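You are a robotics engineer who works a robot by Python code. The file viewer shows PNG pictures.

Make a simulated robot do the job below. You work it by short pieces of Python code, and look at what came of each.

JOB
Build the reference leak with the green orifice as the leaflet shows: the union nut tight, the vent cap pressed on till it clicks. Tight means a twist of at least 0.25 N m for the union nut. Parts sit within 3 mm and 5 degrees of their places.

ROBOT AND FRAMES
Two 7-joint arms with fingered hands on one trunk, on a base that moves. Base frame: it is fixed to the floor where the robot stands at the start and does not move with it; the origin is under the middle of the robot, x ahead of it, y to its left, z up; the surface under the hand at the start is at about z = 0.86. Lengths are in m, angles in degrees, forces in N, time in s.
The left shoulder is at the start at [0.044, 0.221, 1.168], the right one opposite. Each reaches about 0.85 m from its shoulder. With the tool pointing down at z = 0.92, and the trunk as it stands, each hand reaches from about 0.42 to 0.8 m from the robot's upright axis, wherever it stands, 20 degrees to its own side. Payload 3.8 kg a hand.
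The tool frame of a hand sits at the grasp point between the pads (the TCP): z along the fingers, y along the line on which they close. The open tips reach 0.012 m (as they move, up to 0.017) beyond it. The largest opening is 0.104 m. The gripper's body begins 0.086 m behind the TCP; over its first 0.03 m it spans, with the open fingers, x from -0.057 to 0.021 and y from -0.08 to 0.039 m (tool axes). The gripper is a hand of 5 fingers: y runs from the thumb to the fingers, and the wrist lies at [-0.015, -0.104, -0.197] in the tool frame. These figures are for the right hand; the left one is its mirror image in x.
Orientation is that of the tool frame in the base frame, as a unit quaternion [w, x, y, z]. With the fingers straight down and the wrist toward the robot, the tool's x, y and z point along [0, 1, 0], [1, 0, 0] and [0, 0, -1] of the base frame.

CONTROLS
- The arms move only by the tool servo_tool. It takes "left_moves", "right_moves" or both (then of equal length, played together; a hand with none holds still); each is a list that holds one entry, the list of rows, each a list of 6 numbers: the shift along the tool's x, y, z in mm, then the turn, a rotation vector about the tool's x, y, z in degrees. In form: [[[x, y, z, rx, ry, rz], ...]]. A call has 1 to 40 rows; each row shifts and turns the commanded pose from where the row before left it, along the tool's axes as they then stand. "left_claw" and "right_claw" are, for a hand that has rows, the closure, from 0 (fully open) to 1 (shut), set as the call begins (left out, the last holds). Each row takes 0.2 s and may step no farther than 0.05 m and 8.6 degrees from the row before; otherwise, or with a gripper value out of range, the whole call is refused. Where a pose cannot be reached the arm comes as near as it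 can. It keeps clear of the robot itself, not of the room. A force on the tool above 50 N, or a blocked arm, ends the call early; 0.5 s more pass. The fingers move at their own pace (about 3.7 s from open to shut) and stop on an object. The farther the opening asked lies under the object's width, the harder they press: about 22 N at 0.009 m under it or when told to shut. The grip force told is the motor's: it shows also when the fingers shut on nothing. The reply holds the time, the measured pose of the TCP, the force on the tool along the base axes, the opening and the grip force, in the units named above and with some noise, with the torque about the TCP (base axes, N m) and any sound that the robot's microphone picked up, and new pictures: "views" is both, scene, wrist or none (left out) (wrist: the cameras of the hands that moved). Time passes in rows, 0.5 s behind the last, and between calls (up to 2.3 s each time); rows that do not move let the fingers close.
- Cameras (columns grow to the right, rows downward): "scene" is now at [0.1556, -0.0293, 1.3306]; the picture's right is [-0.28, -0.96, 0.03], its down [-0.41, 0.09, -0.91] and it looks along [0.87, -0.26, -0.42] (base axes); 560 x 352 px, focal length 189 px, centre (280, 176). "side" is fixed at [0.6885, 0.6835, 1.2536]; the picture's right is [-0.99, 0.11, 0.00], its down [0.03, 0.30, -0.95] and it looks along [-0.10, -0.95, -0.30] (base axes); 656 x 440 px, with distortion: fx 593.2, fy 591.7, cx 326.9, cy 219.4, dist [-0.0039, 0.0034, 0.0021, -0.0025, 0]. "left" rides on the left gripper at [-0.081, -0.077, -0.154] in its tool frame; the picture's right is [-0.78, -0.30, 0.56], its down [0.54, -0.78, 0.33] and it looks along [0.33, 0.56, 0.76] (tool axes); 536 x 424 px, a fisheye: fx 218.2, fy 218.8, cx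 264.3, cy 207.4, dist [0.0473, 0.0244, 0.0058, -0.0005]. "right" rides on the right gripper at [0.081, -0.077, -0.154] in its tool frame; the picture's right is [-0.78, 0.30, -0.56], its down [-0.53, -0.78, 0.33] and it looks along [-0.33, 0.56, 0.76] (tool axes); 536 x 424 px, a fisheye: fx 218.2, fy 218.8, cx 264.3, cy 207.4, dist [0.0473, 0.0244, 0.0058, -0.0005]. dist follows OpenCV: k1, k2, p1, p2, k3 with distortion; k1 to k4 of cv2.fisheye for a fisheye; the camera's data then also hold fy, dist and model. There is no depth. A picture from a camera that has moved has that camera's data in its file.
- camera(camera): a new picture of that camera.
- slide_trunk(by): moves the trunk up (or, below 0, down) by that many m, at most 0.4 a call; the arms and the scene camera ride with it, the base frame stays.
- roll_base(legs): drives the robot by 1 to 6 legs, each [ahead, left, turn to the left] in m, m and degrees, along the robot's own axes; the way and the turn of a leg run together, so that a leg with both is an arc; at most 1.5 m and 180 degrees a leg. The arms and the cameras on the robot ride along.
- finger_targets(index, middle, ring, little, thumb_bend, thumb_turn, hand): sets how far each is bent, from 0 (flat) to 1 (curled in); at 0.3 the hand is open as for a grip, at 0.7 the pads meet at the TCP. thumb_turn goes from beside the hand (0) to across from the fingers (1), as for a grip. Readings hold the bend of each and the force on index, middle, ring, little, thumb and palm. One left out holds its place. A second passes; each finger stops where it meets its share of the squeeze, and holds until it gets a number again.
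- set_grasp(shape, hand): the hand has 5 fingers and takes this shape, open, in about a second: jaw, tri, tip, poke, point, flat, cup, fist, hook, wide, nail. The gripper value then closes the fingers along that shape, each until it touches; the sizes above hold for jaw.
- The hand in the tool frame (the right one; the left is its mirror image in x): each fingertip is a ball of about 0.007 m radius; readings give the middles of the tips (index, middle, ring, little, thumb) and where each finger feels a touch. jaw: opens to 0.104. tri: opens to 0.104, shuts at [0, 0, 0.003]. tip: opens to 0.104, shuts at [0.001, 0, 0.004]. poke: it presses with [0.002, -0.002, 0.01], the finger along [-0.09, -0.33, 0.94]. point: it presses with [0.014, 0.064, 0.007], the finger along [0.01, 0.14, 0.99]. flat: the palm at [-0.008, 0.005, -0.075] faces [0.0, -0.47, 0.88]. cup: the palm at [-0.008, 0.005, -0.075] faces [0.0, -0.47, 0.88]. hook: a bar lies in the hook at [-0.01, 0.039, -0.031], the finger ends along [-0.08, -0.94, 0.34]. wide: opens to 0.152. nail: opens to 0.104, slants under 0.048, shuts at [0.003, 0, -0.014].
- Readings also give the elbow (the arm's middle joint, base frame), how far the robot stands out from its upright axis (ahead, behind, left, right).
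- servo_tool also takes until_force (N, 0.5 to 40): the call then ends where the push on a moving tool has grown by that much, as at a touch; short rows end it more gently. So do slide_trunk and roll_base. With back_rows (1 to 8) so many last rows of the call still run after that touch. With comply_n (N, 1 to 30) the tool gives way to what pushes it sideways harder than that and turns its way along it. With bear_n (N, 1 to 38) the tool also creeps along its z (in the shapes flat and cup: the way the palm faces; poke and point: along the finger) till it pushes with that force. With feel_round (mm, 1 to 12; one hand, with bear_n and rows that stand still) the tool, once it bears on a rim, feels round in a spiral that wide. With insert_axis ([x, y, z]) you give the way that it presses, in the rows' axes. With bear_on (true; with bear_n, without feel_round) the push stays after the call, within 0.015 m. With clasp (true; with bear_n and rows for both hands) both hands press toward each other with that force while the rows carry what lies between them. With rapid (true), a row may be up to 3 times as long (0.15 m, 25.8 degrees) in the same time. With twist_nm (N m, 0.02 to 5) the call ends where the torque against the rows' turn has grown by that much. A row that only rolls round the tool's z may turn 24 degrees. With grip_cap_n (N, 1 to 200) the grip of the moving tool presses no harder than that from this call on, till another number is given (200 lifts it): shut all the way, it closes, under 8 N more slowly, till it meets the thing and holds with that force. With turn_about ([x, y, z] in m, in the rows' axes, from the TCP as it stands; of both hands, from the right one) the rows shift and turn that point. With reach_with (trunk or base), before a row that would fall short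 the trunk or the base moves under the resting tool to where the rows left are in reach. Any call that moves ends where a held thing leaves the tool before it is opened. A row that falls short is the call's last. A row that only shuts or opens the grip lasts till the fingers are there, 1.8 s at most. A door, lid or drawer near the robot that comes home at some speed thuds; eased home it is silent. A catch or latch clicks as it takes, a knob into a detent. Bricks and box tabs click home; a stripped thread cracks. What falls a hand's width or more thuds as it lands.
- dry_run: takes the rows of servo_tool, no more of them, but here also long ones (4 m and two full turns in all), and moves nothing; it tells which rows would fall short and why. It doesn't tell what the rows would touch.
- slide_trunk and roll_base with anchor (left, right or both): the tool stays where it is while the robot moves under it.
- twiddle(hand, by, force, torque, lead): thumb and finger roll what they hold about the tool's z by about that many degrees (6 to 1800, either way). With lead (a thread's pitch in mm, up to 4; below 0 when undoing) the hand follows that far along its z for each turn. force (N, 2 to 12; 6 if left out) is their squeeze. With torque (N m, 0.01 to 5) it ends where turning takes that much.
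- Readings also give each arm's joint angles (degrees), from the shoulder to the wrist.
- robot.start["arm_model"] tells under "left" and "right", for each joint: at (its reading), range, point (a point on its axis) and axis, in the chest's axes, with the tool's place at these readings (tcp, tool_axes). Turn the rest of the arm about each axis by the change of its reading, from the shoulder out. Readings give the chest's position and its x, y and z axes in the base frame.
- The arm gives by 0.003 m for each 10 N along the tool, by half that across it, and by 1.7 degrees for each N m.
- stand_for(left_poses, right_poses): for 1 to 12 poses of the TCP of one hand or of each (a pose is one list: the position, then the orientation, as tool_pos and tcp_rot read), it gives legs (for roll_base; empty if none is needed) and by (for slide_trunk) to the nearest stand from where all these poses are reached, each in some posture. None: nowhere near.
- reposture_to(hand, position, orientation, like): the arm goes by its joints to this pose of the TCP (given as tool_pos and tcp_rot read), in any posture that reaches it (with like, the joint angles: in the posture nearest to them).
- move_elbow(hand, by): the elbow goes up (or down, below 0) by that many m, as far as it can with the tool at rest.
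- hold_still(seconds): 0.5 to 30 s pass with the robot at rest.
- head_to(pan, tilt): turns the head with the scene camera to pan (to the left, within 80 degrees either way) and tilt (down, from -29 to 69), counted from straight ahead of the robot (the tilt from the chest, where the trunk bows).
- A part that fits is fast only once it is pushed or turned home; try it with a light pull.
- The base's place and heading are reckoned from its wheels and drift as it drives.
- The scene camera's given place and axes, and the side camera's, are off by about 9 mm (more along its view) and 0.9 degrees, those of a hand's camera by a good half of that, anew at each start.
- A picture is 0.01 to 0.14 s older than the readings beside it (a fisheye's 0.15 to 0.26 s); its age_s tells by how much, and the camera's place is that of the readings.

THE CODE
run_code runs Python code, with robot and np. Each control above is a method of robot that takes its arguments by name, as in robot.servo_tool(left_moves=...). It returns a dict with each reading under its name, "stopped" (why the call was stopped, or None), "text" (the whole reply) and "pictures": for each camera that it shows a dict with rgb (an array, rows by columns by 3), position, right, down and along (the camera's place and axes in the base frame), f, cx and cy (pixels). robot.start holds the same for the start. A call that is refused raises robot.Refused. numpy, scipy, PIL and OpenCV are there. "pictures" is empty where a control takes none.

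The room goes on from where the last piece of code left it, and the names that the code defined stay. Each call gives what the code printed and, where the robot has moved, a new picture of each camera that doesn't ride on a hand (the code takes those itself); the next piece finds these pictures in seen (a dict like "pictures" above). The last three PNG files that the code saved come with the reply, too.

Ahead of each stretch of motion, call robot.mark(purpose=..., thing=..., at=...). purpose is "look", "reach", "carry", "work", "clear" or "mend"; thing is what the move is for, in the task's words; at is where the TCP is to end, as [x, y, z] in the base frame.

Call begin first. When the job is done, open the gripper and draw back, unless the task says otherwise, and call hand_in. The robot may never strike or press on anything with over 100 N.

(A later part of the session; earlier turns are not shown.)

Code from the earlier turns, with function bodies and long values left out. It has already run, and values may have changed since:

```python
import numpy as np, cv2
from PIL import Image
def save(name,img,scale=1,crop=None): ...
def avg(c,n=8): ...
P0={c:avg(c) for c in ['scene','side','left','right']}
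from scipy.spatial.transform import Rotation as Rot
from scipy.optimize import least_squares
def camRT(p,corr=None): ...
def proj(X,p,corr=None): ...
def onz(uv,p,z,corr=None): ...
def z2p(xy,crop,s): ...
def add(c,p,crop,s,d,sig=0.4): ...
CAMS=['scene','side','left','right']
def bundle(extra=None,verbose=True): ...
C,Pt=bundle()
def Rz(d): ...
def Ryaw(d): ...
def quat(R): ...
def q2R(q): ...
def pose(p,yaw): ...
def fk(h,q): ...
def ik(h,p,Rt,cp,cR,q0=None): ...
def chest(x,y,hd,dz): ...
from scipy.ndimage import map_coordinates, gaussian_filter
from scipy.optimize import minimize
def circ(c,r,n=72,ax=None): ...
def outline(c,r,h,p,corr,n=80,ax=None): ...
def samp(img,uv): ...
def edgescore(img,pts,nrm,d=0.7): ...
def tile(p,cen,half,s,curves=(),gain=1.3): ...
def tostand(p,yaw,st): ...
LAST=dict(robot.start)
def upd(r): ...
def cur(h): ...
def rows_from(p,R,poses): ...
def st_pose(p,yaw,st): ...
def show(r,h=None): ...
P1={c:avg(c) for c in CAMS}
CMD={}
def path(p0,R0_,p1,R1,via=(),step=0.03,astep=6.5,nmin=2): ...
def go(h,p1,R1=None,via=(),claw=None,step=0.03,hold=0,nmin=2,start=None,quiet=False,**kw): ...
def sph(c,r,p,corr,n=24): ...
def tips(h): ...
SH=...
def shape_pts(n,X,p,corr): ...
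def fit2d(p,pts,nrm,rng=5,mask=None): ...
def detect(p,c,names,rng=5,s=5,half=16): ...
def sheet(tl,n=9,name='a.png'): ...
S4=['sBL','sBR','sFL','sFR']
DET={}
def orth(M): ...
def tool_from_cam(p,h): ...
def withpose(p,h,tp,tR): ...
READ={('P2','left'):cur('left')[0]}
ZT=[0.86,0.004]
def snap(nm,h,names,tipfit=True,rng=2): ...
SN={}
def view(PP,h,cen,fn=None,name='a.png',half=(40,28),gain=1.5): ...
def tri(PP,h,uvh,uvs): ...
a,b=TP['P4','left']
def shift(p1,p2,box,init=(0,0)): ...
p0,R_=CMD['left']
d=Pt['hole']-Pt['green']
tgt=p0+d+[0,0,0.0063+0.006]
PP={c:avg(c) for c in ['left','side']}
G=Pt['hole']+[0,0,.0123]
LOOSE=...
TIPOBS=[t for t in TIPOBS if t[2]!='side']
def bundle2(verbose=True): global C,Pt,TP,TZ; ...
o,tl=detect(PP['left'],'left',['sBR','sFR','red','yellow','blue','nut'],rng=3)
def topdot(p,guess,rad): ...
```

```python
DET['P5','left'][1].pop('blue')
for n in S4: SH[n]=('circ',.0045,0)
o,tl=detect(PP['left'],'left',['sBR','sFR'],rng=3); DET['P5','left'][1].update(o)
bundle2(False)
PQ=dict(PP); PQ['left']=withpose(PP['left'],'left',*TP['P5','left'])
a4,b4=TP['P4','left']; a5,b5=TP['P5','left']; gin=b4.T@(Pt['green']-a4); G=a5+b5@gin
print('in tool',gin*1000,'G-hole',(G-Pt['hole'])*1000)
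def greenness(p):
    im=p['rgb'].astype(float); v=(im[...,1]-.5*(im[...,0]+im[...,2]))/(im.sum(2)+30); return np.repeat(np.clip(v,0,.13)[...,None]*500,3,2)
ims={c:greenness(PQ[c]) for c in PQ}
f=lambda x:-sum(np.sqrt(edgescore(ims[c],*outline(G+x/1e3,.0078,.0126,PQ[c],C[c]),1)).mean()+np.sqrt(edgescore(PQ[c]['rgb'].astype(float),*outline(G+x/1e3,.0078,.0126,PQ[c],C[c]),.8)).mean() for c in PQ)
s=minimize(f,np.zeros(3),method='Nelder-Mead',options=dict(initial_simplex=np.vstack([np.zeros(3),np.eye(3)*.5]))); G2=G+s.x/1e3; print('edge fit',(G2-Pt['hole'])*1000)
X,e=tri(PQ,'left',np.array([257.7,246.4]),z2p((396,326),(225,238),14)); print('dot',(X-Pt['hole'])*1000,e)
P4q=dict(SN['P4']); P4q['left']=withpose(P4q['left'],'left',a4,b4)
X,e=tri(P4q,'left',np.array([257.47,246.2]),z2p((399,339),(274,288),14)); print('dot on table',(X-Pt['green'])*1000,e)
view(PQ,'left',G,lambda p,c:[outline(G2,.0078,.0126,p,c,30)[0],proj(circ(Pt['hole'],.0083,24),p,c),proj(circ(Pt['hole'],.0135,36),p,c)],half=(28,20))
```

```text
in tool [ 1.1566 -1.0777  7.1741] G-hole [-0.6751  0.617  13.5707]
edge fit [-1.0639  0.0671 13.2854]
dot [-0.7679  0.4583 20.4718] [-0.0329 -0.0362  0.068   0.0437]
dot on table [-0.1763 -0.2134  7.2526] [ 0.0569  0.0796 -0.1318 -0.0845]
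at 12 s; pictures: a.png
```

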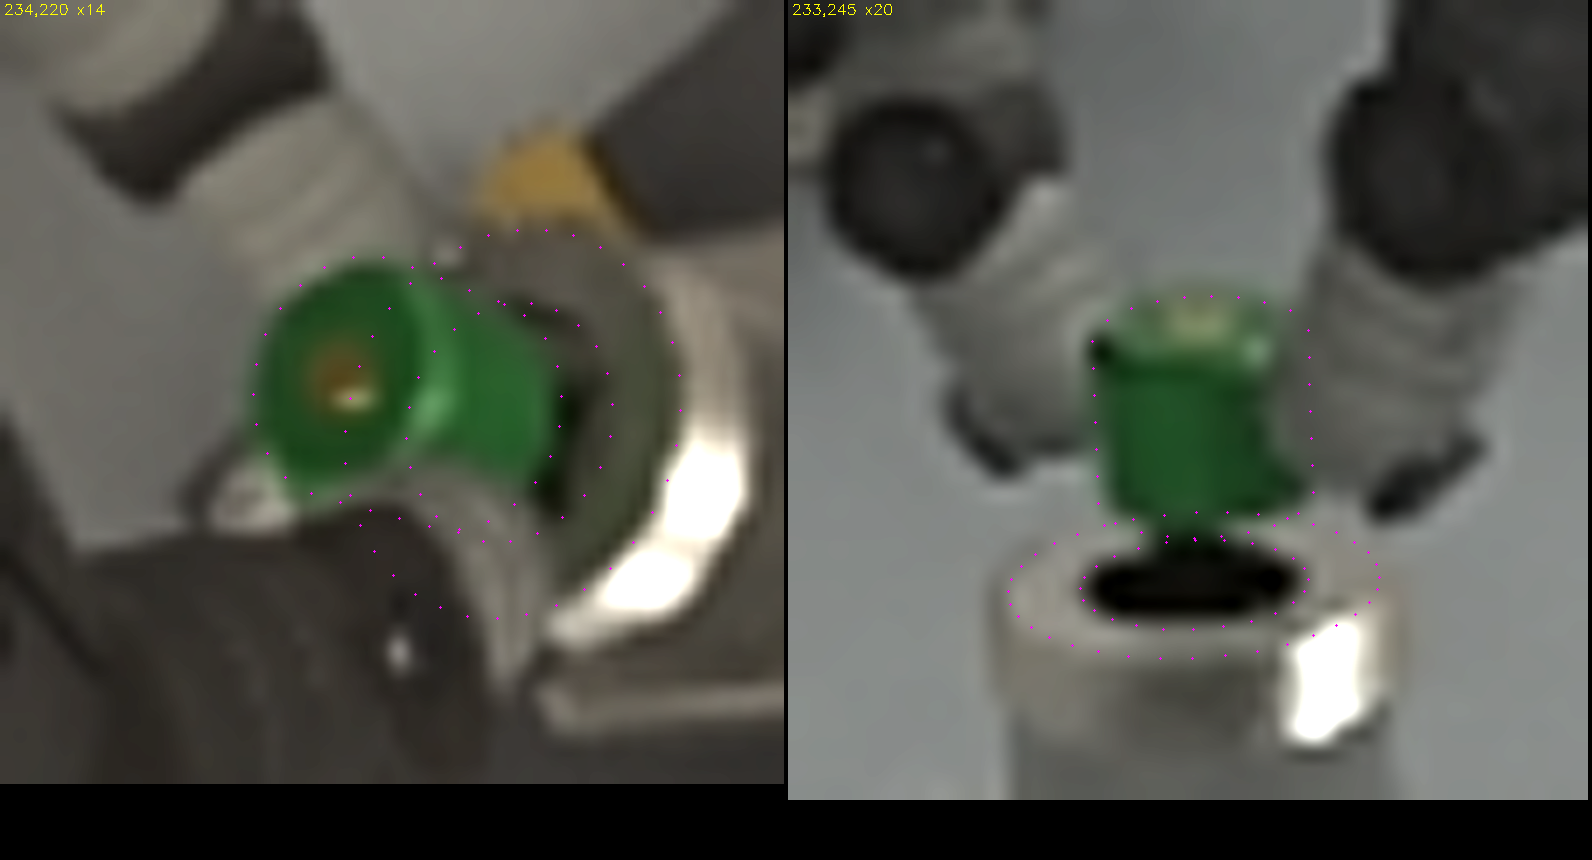

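```python
def steps(h,ds,**kw):
    p0,R_=CMD.get(h) or cur(h); ps=p0+np.cumsum(np.array(ds,float)/1000,0)
    a={h+'_moves':[rows_from(p0,R_,[(p,R_) for p in ps])]}
    if 'claw' in kw: a[h+'_claw']=kw.pop('claw')
    r=robot.servo_tool(**a,**kw); show(r,h)
    CMD[h]=(ps[-1],R_) if not r['stopped'] and 'bear_n' not in kw else (cur(h)[0],R_)
    print('planned end',ps[-1]); return r
robot.mark(purpose='carry',thing='green orifice',at=list(CMD['left'][0]+[0.0007,-0.0004,-0.010]))
r=steps('left',[[.5,-.3,-2.5],[.2,-.1,-2],[0,0,-1.2]]+[[0,0,-.55]]*8+[[0,0,0]]*2,until_force=1.5)
PP={c:avg(c) for c in ['left','side']}; SN['P6']=PP
view(PP,'left',Pt['hole']+[0,0,.005],None,half=(28,20))
```

```text
stopped: stopped in row 10 (left hand): the force on the tool changed by as much as was asked; the commanded pose now lies on the row's line, as far along as the tool got
time_s: 14.4
left_tool_pos: [0.7063, -0.1212, 0.9216]
left_tcp_rot: [-0.001, 0.842, 0.539, 0.001]
left_force: [0.3, -0.7, -0.2]
left_wrist_torque: [-0.01, 0.01, 0.03]
left_gripper_width: 0.0114
left_finger_force: 6.2
left_shape: tip
left_bend: [0.65, 1.0, 1.0, 1.0, 0.64, 1.0]
left_finger forces: [5.9, 0.0, 0.0, 0.0, 5.1, 0.0]
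left_fingertips: [[-0.0017, 0.0126, 0.0043], [0.0082, -0.0016, -0.0593], [0.0246, -0.004, -0.0646], [0.0361, -0.0046, -0.0693], [0.0002, -0.0138, 0.0029]]
left_touch: [[-0.0009, 0.0078, 0.0049], -, -, -, [-0.0002, -0.0094, 0.0033]]
left_joint angles: [66.4, 32.8, -62.2, 102.3, 38.7, -79.9, 49.0]
left_elbow: [0.5062, 0.2375, 1.0493]
left joints allow a turn about the tool's z of: [130.0, -130.0]
robot x, y, heading: [0.1483, -0.0378, -14.5]
chest position: [0.1535, -0.0411, 1.1733]
stopped in row 10 (left hand): the force on the tool changed by as much as was asked; the commanded pose now lies on the row's line, as far along as the tool got
planned end [ 0.7039 -0.1226  0.9208]
at 14 s; pictures: scene, side, a.png
```

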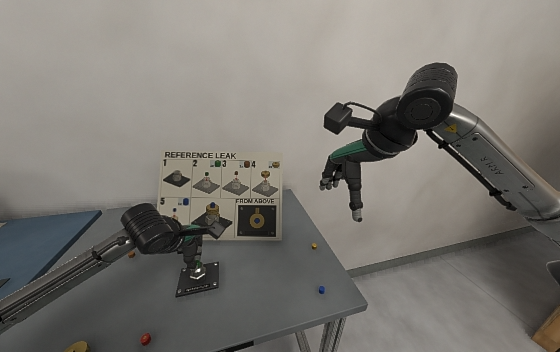

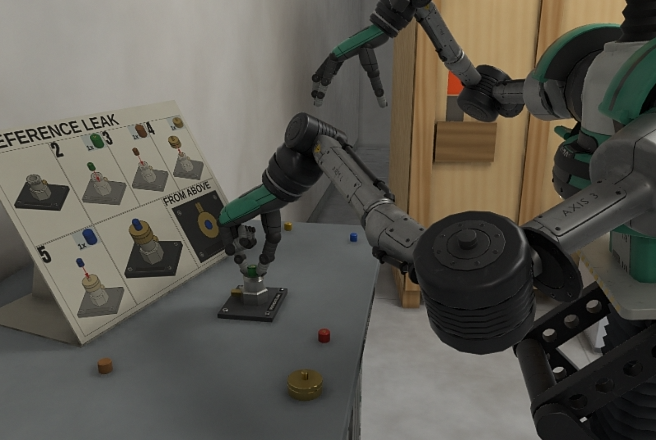

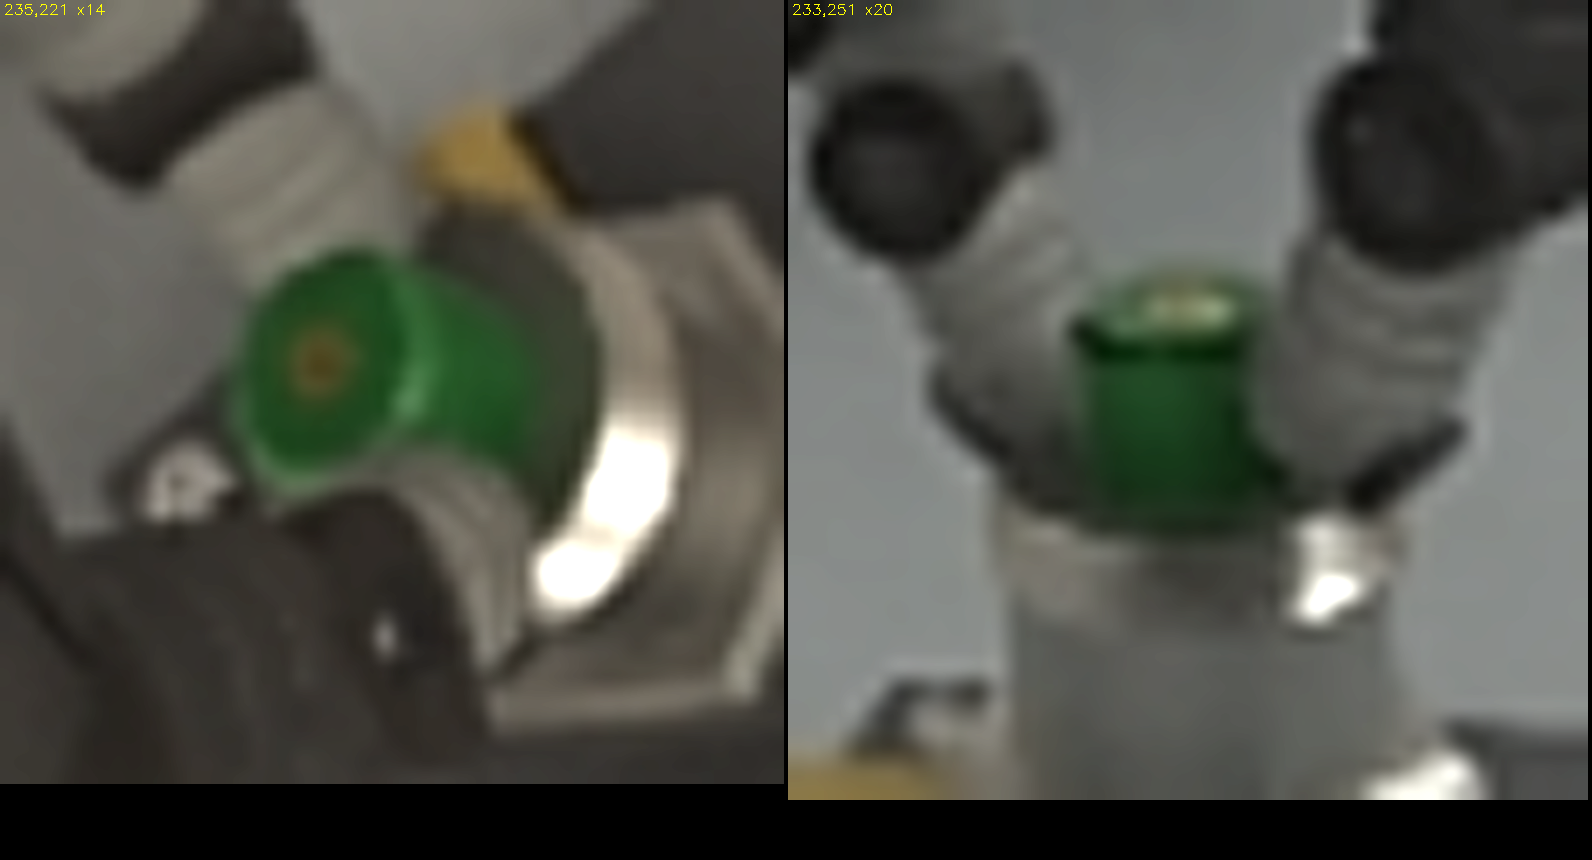

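```python
o,tl=detect(PP['left'],'left',['sBR','sFR','sBL','red','yellow','nut'],rng=3); o.pop('sBL'); DET['P6','left']=(PP['left'],o); sheet(tl,name='c.png')
bundle2(False); PQ=dict(PP); PQ['left']=withpose(PP['left'],'left',*TP['P6','left'])
a6,b6=TP['P6','left']; G=a6+b6@gin; print(a6,'G-hole',(G-Pt['hole'])*1000)
X,e=tri(PQ,'left',z2p((320,364),(235,221),14),z2p((393,303),(233,251),20)); print('dot',(X-Pt['hole'])*1000,e)
print('thumb shift in side',shift(SN['P5']['side'],PP['side'],(258,236,280,258),init=(-1,5)))
print('hex shift in hand cam',shift(SN['P5']['left'],PP['left'],(285,232,305,275),init=(-4,0)))
view(PQ,'left',G,lambda p,c:[outline(G,.0078,.0126,p,c,30)[0],proj(circ(Pt['hole'],.0083,24),p,c),proj(circ(Pt['hole'],.0135,36),p,c)],half=(28,20),gain=2)
Pr={c:avg(c) for c in ['right','scene']}
Image.fromarray(np.hstack([tile(Pr[c],proj(G,Pr[c],C[c])[0],20,16,gain=1.7) for c in Pr])).save('b.png')
```

```text
[ 0.7053 -0.1226  0.9217] G-hole [ 0.6046 -0.3135  4.8683]
dot [ 0.2755 -0.378  12.4476] [-0.0849 -0.0943  0.1774  0.1147]
thumb shift in side [-0.7886  5.2413  0.9998]
hex shift in hand cam [-3.6778  0.3197  1.0111]
at 14 s; pictures: c.png, a.png, b.png
```

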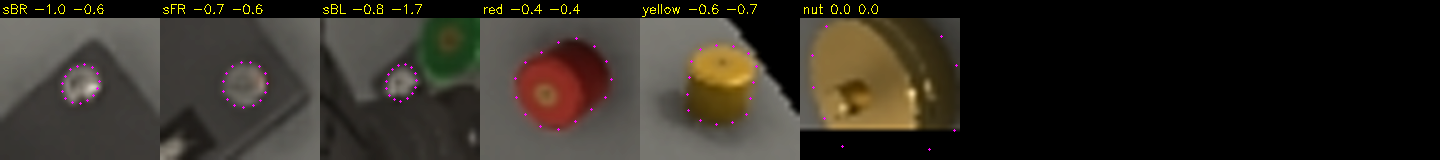

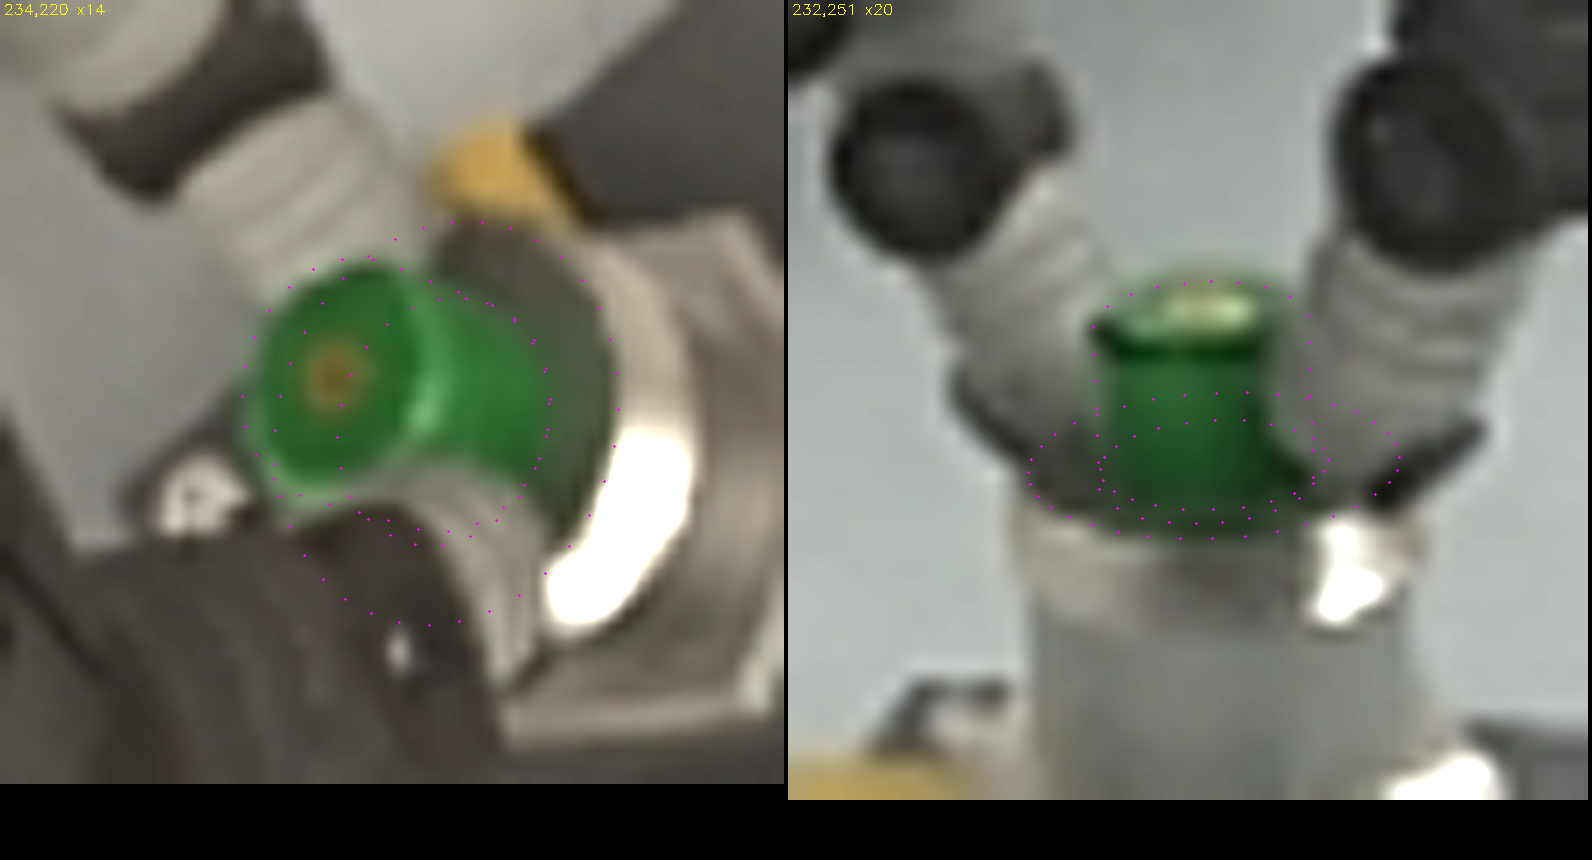

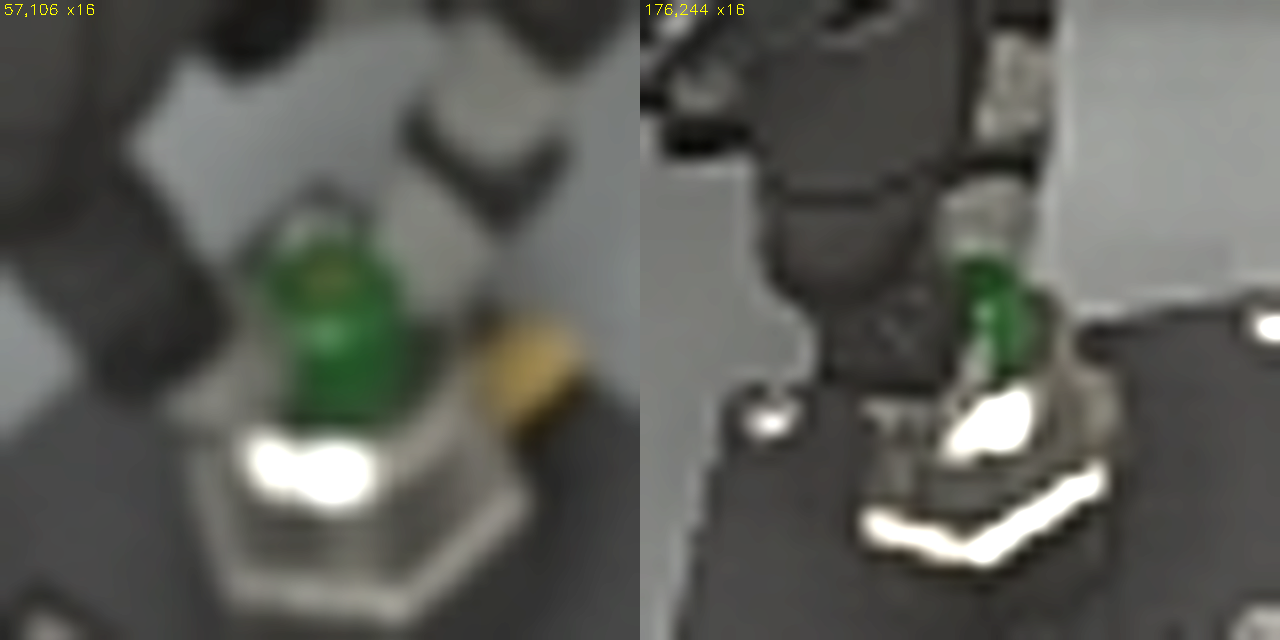

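```python
CMD['left']=(TP['P6','left'][0].copy(),Ryaw(-25))
r=steps('left',[[-.3,.3,-.4]]+[[0,0,-.45]]*4+[[0,0,0]]*2,until_force=3)
PP={c:avg(c) for c in ['left','side']}; SN['P7']=PP
print('thumb shift in side',shift(SN['P6']['side'],PP['side'],(258,240,280,262),init=(0,1)))
print('part top in side',shift(SN['P6']['side'],PP['side'],(247,263,257,271),init=(0,1)))
print('part in hand cam',shift(SN['P6']['left'],PP['left'],(253,240,268,253)))
view(PP,'left',Pt['hole']+[0,0,.005],None,half=(28,20),gain=2)
```

```text
stopped: None
time_s: 16.0
left_tool_pos: [0.7061, -0.1211, 0.9213]
left_tcp_rot: [0.001, 0.842, 0.539, 0.002]
left_force: [0.6, 0.1, 1.6]
left_mean force: [0.99, -0.66, 2.63]
left_wrist_torque: [-0.01, -0.05, 0.01]
left_gripper_width: 0.0113
left_finger_force: 5.9
left_shape: tip
left_bend: [0.65, 1.0, 1.0, 1.0, 0.64, 1.0]
left_finger forces: [8.5, 0.0, 0.0, 0.0, 5.3, 0.0]
left_fingertips: [[-0.0017, 0.0126, 0.0043], [0.0082, -0.0016, -0.0593], [0.0246, -0.004, -0.0646], [0.0361, -0.0046, -0.0693], [0.0002, -0.0138, 0.0029]]
left_touch: [[-0.0005, 0.0095, 0.0071], -, -, -, [0.0006, -0.0084, 0.0032]]
left_joint angles: [66.3, 32.8, -62.2, 102.4, 38.6, -79.8, 49.0]
left_elbow: [0.5072, 0.238, 1.0494]
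left joints allow a turn about the tool's z of: [130.0, -130.0]
robot x, y, heading: [0.1483, -0.0378, -14.5]
chest position: [0.1533, -0.041, 1.1734]
planned end [ 0.705  -0.1223  0.9195]
thumb shift in side [0.0407 0.4416 0.9992]
part top in side [-0.0164  0.3721  0.9884]
part in hand cam [ 0.1196 -0.2095  0.9716]
at 16 s; pictures: scene, side, a.png
```

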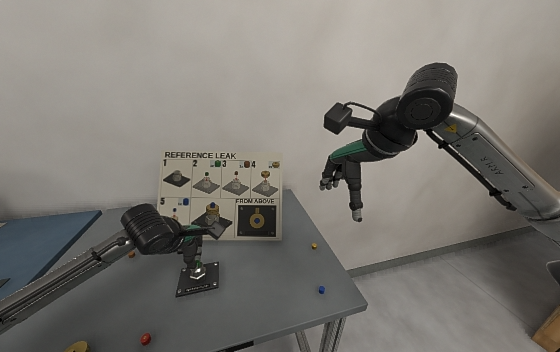

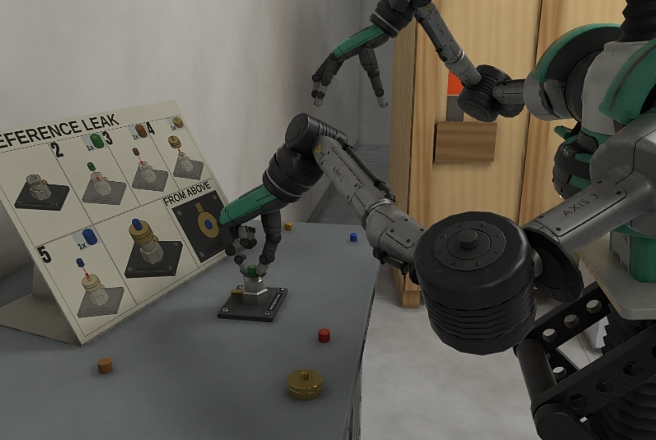

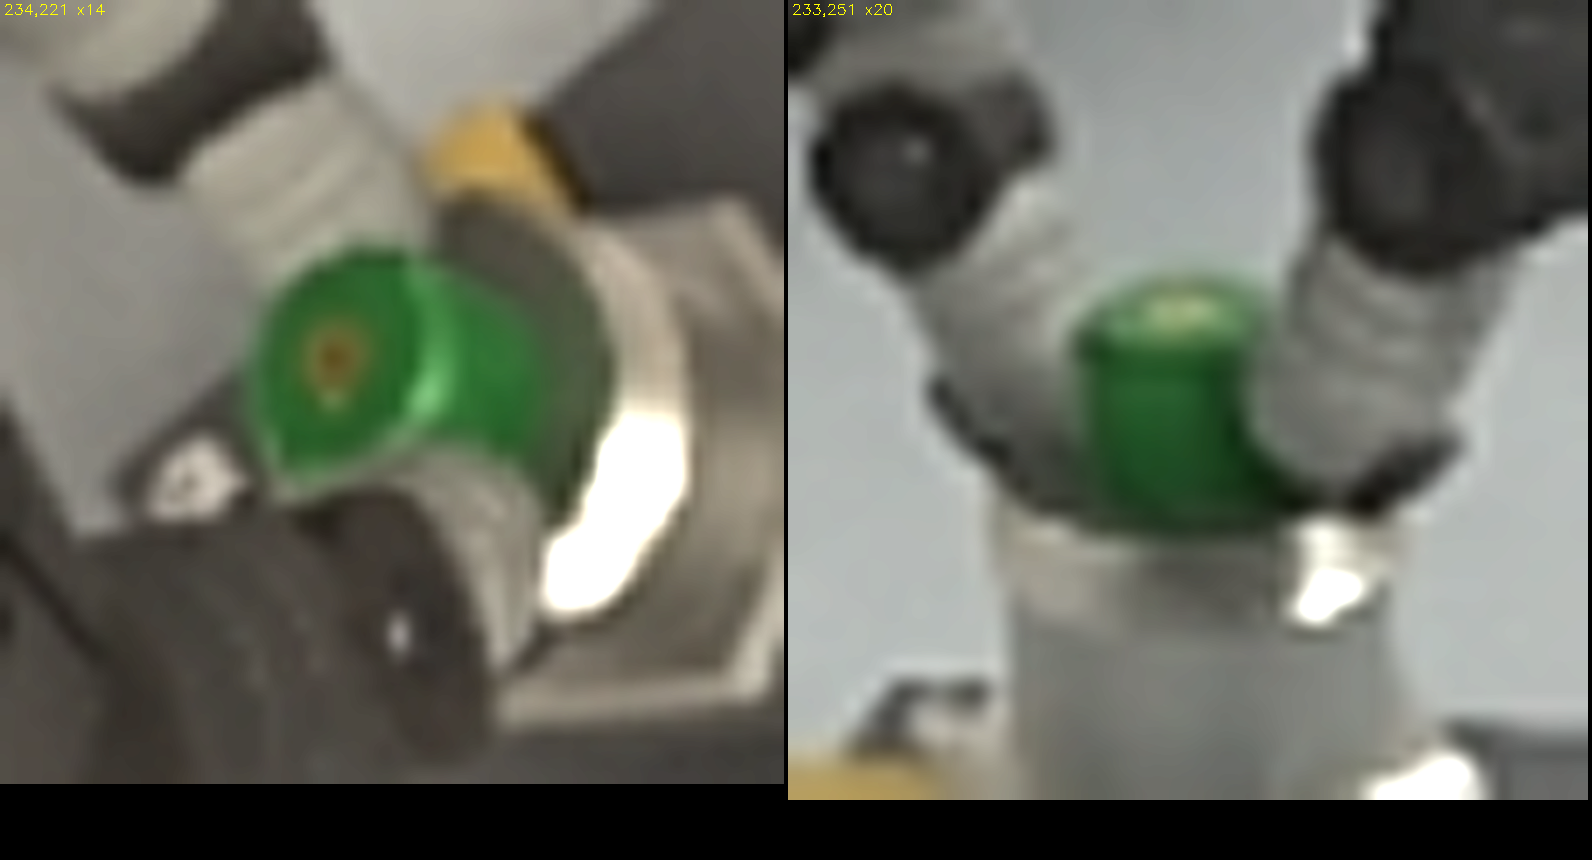

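```python
robot.mark(purpose='clear',thing='green orifice',at=list(CMD['left'][0]+[0,0,0.001]))
r=steps('left',[[0,0,.5],[0,0,.5],[0,0,0],[0,0,0]],claw=0.78)
PP={c:avg(c) for c in ['left','side']}; SN['P8']=PP
view(PP,'left',Pt['hole']+[0,0,.005],None,half=(28,20),gain=2)
Pr={c:avg(c) for c in ['right','scene']}
Image.fromarray(np.hstack([tile(Pr[c],proj(G,Pr[c],C[c])[0],20,16,gain=1.7) for c in Pr])).save('b.png')
```

```text
stopped: None
time_s: 18.1
left_tool_pos: [0.705, -0.1209, 0.9193]
left_tcp_rot: [-0.001, 0.842, 0.539, 0.001]
left_force: [0.5, -0.5, -0.3]
left_mean force: [0.24, 0.03, 0.03]
left_wrist_torque: [-0.01, 0.01, 0.02]
left_gripper_width: 0.0235
left_finger_force: 0.1
left_shape: tip
left_bend: [0.6, 0.93, 0.96, 0.97, 0.61, 1.0]
left_finger forces: [0.0, 0.1, 0.0, 0.1, 0.0, 0.1]
left_fingertips: [[-0.0002, 0.0199, 0.0037], [0.0096, -0.0036, -0.0478], [0.025, -0.0066, -0.0559], [0.0364, -0.0078, -0.0614], [-0.0003, -0.0192, 0.0021]]
left_joint angles: [66.2, 32.8, -62.2, 102.3, 38.6, -79.8, 49.0]
left_elbow: [0.5072, 0.238, 1.0494]
left joints allow a turn about the tool's z of: [130.0, -130.0]
robot x, y, heading: [0.1483, -0.0378, -14.5]
chest position: [0.1535, -0.0411, 1.1733]
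planned end [ 0.705  -0.1223  0.9205]
at 18 s; pictures: scene, side, a.png, b.png
```

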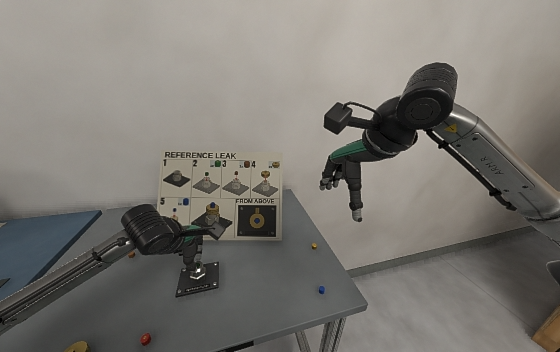

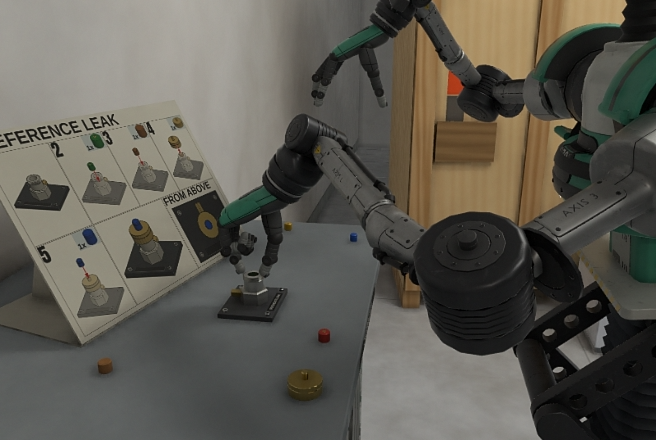

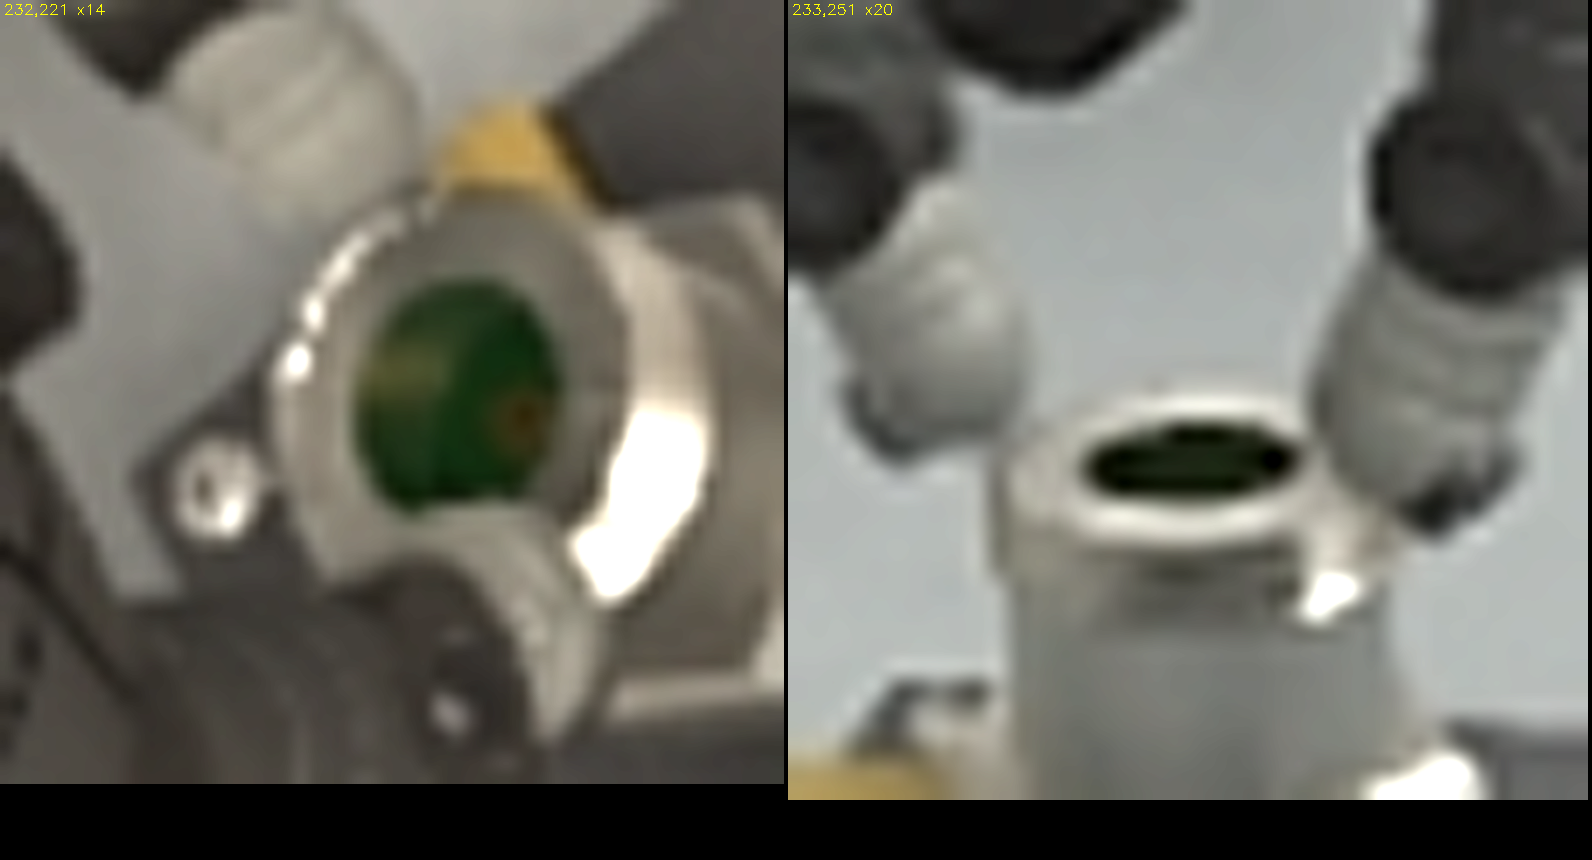

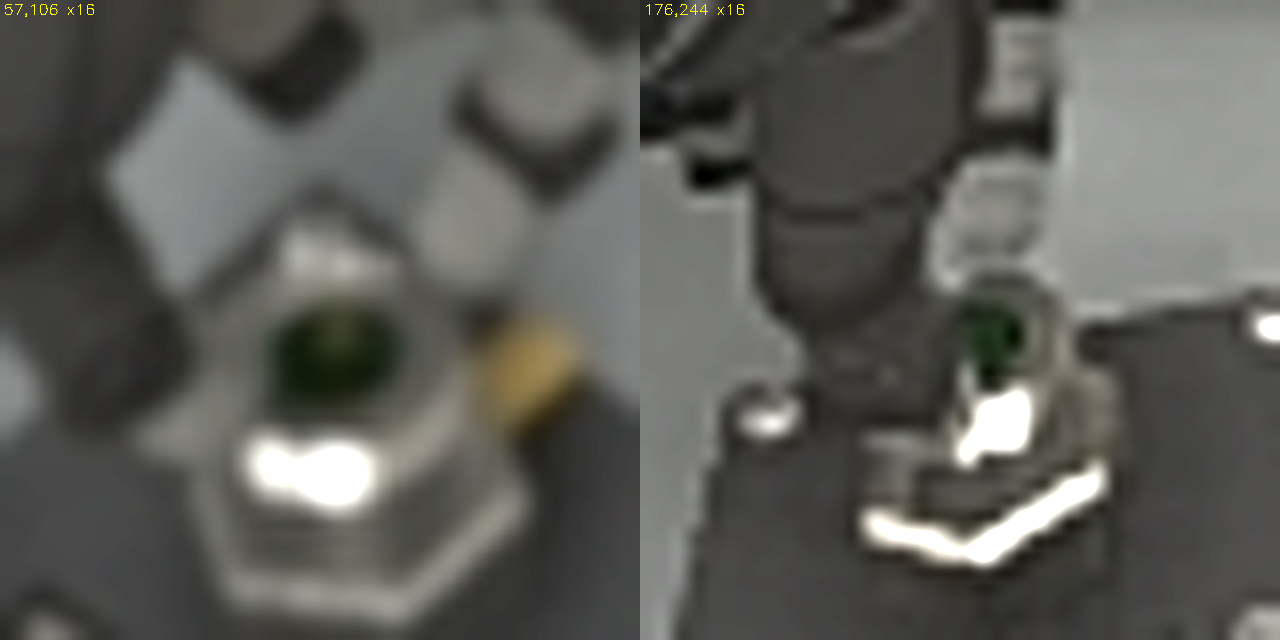

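```python
o,tl=detect(PP['left'],'left',['sBR','sFR','sBL','red','yellow','hole'],rng=3); DET['P8','left']=(PP['left'],o); sheet(tl,name='b.png'); READ['P8','left']=cur('left')[0]
bundle2(False); p8=withpose(PP['left'],'left',*TP['P8','left']); print(TP['P8','left'][0],CMD['left'][0],Pt['hole'],Pt['brown'])
s=least_squares(lambda z:proj(Pt['hole']+[0,0,z[0]],p8,C['left'])[0]-z2p((522,421),(232,221),14),[0.]); print('orifice top vs rim mm',s.x*1000,s.fun)
s=least_squares(lambda X:np.r_[proj(X,P1['left'],C['left'])[0]-[210,103.5],proj(X,P0['scene'],C['scene'])[0]-z2p((341,38),(170,130),5)],[1,0,1.]); print('leaflet top left',s.x,s.fun)
assert s.x[0]>0.97
CMD['left']=(TP['P8','left'][0].copy(),Ryaw(-25)); p0=CMD['left'][0]
RB=Ryaw(-10); gb=np.r_[Pt['brown'][:2],TZ+0.0155]+RB@[-0.0005,0.001,0]; tgt=gb+[0,0,0.014]
robot.mark(purpose='reach',thing='brown filter',at=list(gb))
r=go('left',tgt,RB,via=[p0+[0,0,0.05],tgt+[0,0,0.07]],claw=0.72,hold=2)
PP=snap('P9','left',['brown','hole','sBL','sBR','sFR','sFL'],rng=3)
a,b=TP['P9','left']; ft=np.array(LAST['left_fingertips']); print('brown in tool',b.T@(Pt['brown']-a)*1000)
view(PP,'left',Pt['brown']+[0,0,.008],lambda p,c:[sph(a+b@ft[0],.0066,p,c),sph(a+b@ft[4],.0073,p,c),outline(Pt['brown'],.0079,.0122,p,c,30)[0]])
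```

```text
[ 0.7049 -0.1227  0.92  ] [ 0.705  -0.1223  0.9205] [ 0.7041 -0.121   0.9096] [0.8809 0.0387 0.8661]
orifice top vs rim mm [-8.6102] [ 0.0352 -0.1063]
leaflet top left [ 1.0938 -0.096   1.1114] [ 0.6387 -0.417  -1.5201 -0.2901]
stopped: None
time_s: 21.4
left_tool_pos: [0.8826, 0.0401, 0.8885]
left_tcp_rot: [0.003, 0.766, 0.642, -0.001]
left_force: [1.0, -0.3, -0.2]
left_mean force: [0.12, 0.45, -0.36]
left_wrist_torque: [0.03, -0.01, 0.02]
left_gripper_width: 0.0291
left_finger_force: 0.1
left_shape: tip
left_bend: [0.58, 0.93, 0.95, 0.96, 0.58, 1.0]
left_finger forces: [0.1, 0.1, 0.1, 0.0, 0.0, 0.1]
left_fingertips: [[0.0001, 0.0221, 0.0048], [0.0091, -0.0041, -0.0467], [0.0251, -0.0069, -0.0552], [0.0364, -0.0078, -0.0614], [0.0004, -0.0233, 0.0029]]
left_joint angles: [67.9, 36.2, -54.7, 68.4, 44.0, -63.6, 31.3]
left_elbow: [0.5047, 0.2554, 1.0631]
left joints allow a turn about the tool's z of: [60.0, -70.0]
robot x, y, heading: [0.1483, -0.0378, -14.5]
chest position: [0.1542, -0.0394, 1.1731]
target [0.8818 0.038  0.8895] err mm [ 0.8174  2.0818 -1.0056] rot err [-0.1898 -0.3089  0.0659]
fit TCP [0.8815 0.0387 0.89  ] read [0.8826 0.0401 0.8885] cam [0.8815 0.039  0.8897]
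brown in tool [ 0.7582 -1.0654 24.4347]
at 21 s; pictures: scene, side, b.png, c.png, a.png
```

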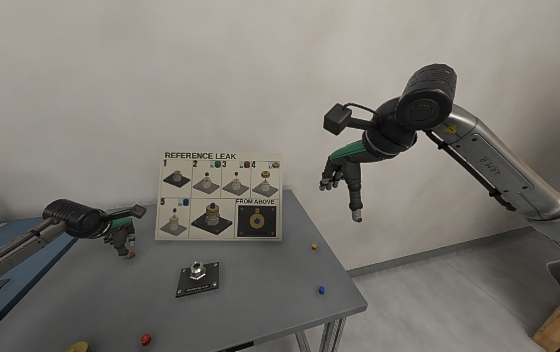

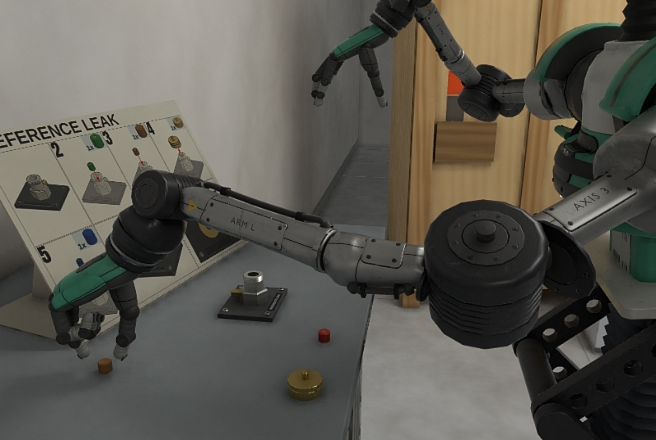

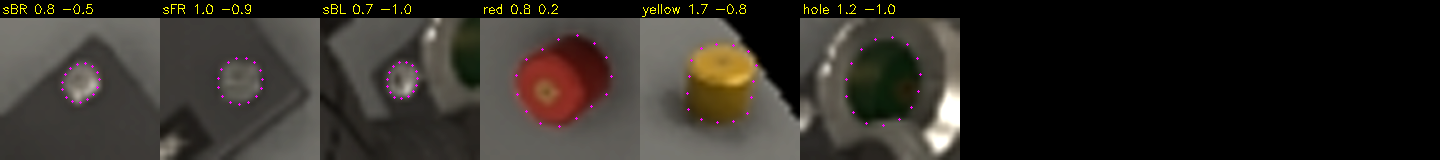

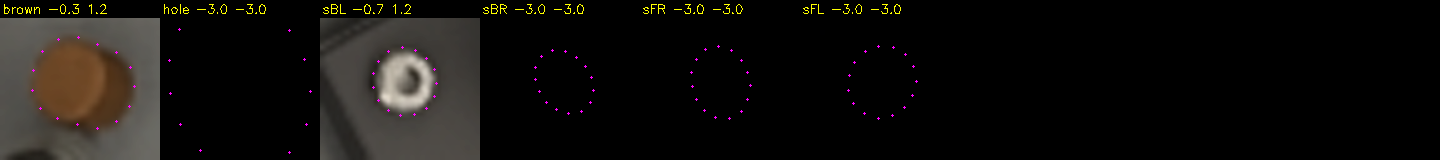

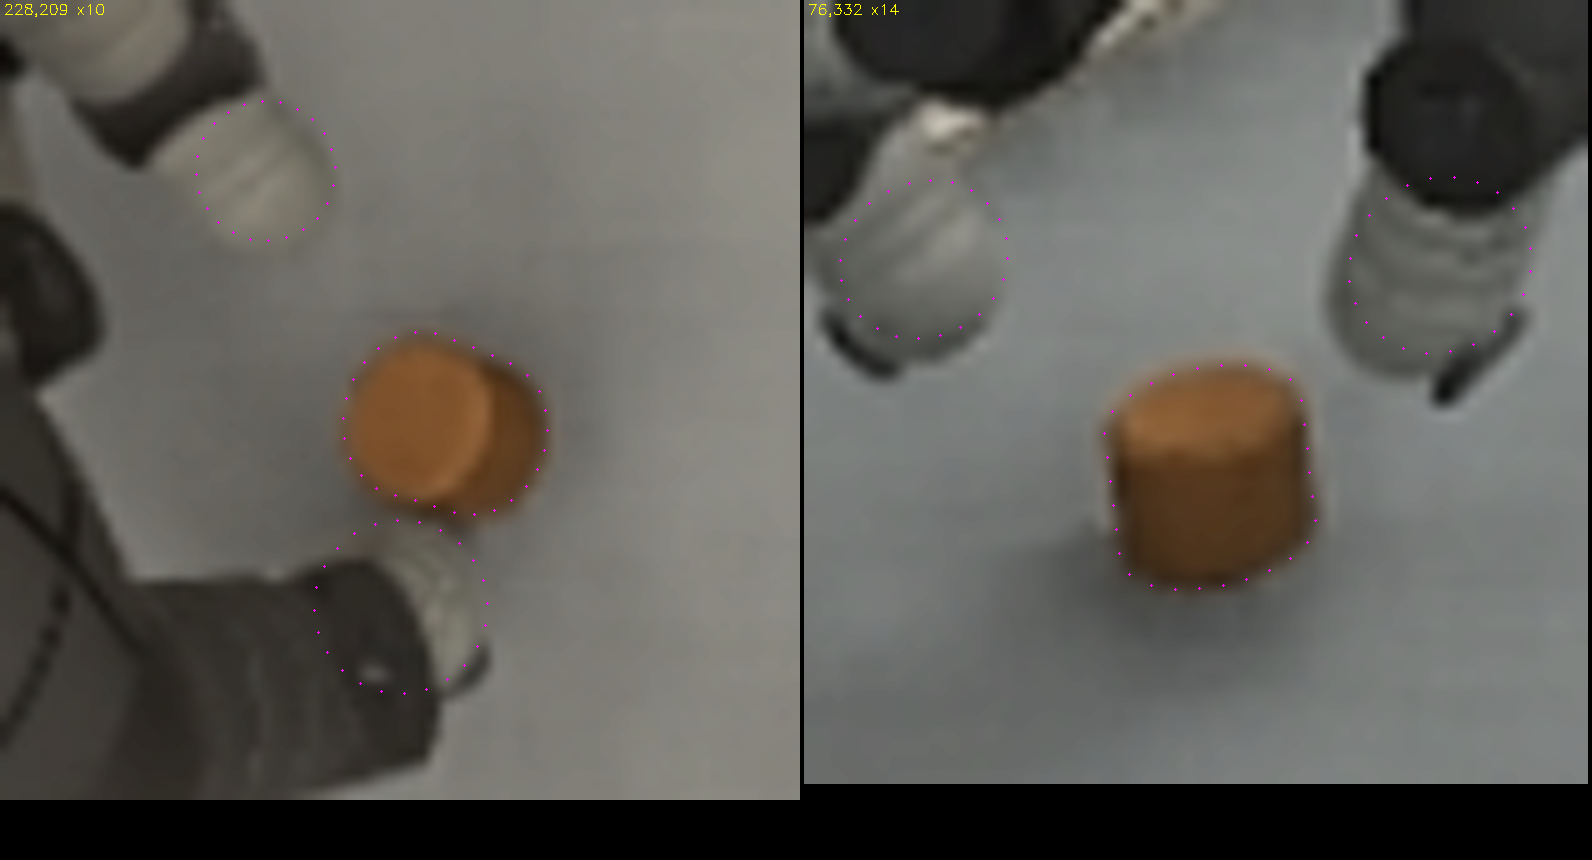

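```python
for n in ['hole','sBR','sFR','sFL']: DET['P9','left'][1].pop(n)
_detect=detect
def detect(p,c,names,rng=5,**k):
    ok=[]
    for n in names:
        pts,_=shape_pts(n,Pt[n],p,C[c]); hh,ww=p['rgb'].shape[:2]
        if pts.min()<2 or pts[:,0].max()>ww-3 or pts[:,1].max()>hh-3: continue
        if p.get('model')=='fisheye' and np.hypot(pts[:,0]-p['cx'],pts[:,1]-p['cy']).max()>262: continue
        ok.append(n)
    return _detect(p,c,ok,rng,**k)
bundle2(False); PP['left']=withpose(PP['left'],'left',*TP['P9','left']); a,b=TP['P9','left']
print(a,'brown in tool',b.T@(Pt['brown']-a)*1000,TZ,Pt['brown'])
i,e1=tri(PP,'left',z2p((267,180),(228,209),10),z2p((112,280),(76,332),14))
t,e2=tri(PP,'left',z2p((400,607),(228,209),10),z2p((616,290),(76,332),14))
g=Pt['brown']; print(b.T@(i-g)*1000,e1,b.T@(t-g)*1000,e2)
```

```text
[0.8819 0.0388 0.8898] brown in tool [ 0.385  -1.5454 23.7017] 0.859987299449444 [0.8805 0.0393 0.8661]
[  0.3401  23.3249 -18.0891] [-0.0846 -0.1051  0.1378  0.0922] [  0.8098 -21.0966 -19.489 ] [-0.1439 -0.1797  0.2877  0.1207]
at 21 s; pictures: none, as the robot has not moved
```

```python
CMD['left']=(a.copy(),RB); TILT=Rot.from_euler('x',-2.5,degrees=True).as_matrix()
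tgt=a+RB@np.array([-0.5,-1.0,14.2])/1000
robot.mark(purpose='reach',thing='brown filter',at=list(tgt))
r=go('left',tgt,RB@TILT,step=0.007,claw=0.76,quiet=True)
r=steps('left',[[0,0,0]]*5,claw=1.0,grip_cap_n=6)
PP=snap('P10','left',['sBL','red','nut'],rng=3)
a,b=TP['P10','left']; ft=np.array(LAST['left_fingertips']); print('brown in tool',b.T@(Pt['brown']-a)*1000)
view(PP,'left',Pt['brown'],lambda p,c:[outline(Pt['brown'],.0079,.0122,p,c,30)[0]])
```

```text
target [0.8808 0.0384 0.8756] err mm [0.4091 0.7666 0.8288] rot err [-0.1839 -0.0121  0.1392]
stopped: None
time_s: 24.6
left_tool_pos: [0.8811, 0.0393, 0.8767]
left_tcp_rot: [0.018, 0.767, 0.642, 0.015]
left_force: [-0.4, -0.5, 0.8]
left_mean force: [0.05, -0.02, 0.39]
left_wrist_torque: [0.03, 0.01, -0.02]
left_gripper_width: 0.0107
left_finger_force: 6.0
left_shape: tip
left_bend: [0.65, 1.0, 1.0, 1.0, 0.65, 1.0]
left_finger forces: [5.4, 0.0, 0.1, 0.1, 5.5, 0.1]
left_fingertips: [[-0.0011, 0.0124, 0.0036], [0.0088, -0.0026, -0.057], [0.0247, -0.0062, -0.0646], [0.036, -0.0062, -0.0695], [0.0, -0.0141, 0.0029]]
left_touch: [[-0.0008, 0.0073, 0.0042], -, -, -, [0.0006, -0.0086, 0.0028]]
left_joint angles: [65.5, 37.2, -55.0, 70.7, 41.1, -60.6, 33.8]
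left_elbow: [0.5014, 0.2634, 1.0549]
left joints allow a turn about the tool's z of: [60.0, -80.0]
robot x, y, heading: [0.1483, -0.0378, -14.5]
chest position: [0.1542, -0.0394, 1.1731]
planned end [0.8808 0.0384 0.8756]
Traceback (most recent call last):
  File "code30", line 7, in <module>
    PP=snap('P10','left',['sBL','red','nut'],rng=3)
  File "code15", line 8, in snap
    o,tl=detect(PP[h],h,names,rng=rng); DET[nm,h]=(PP[h],o); READ[nm,h]=cur(h)[0]; sheet(tl,name='c.png')
                                                                                   ~~~~~^^^^^^^^^^^^^^^^^
  File "code13", line 23, in sheet
    Image.fromarray(np.vstack([np.hstack(tl[i:i+n]) for i in range(0,len(tl),n)])).save(name)
                    ~~~~~~~~~^^^^^^^^^^^^^^^^^^^^^^^^^^^^^^^^^^^^^^^^^^^^^^^^^^^^
ValueError: need at least one array to concatenate
at 25 s; pictures: scene, side
```

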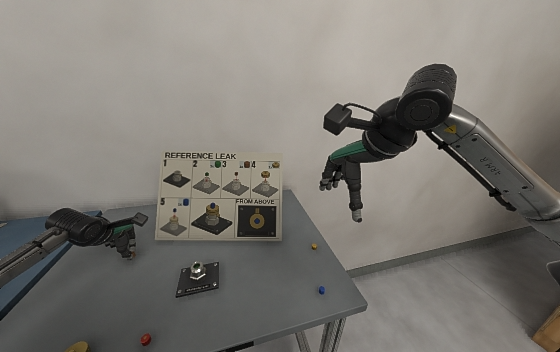

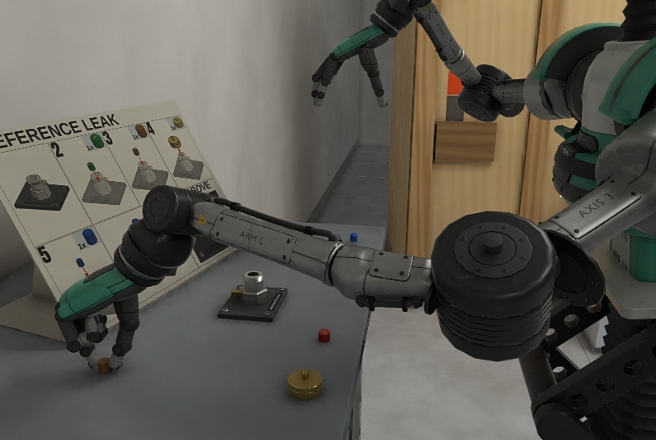

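```python
DET.pop(('P10','left')); PP=SN['P10']
view(PP,'left',Pt['brown'],lambda p,c:[outline(Pt['brown'],.0079,.0122,p,c,30)[0]])
```

```text
at 25 s; pictures: a.png
```

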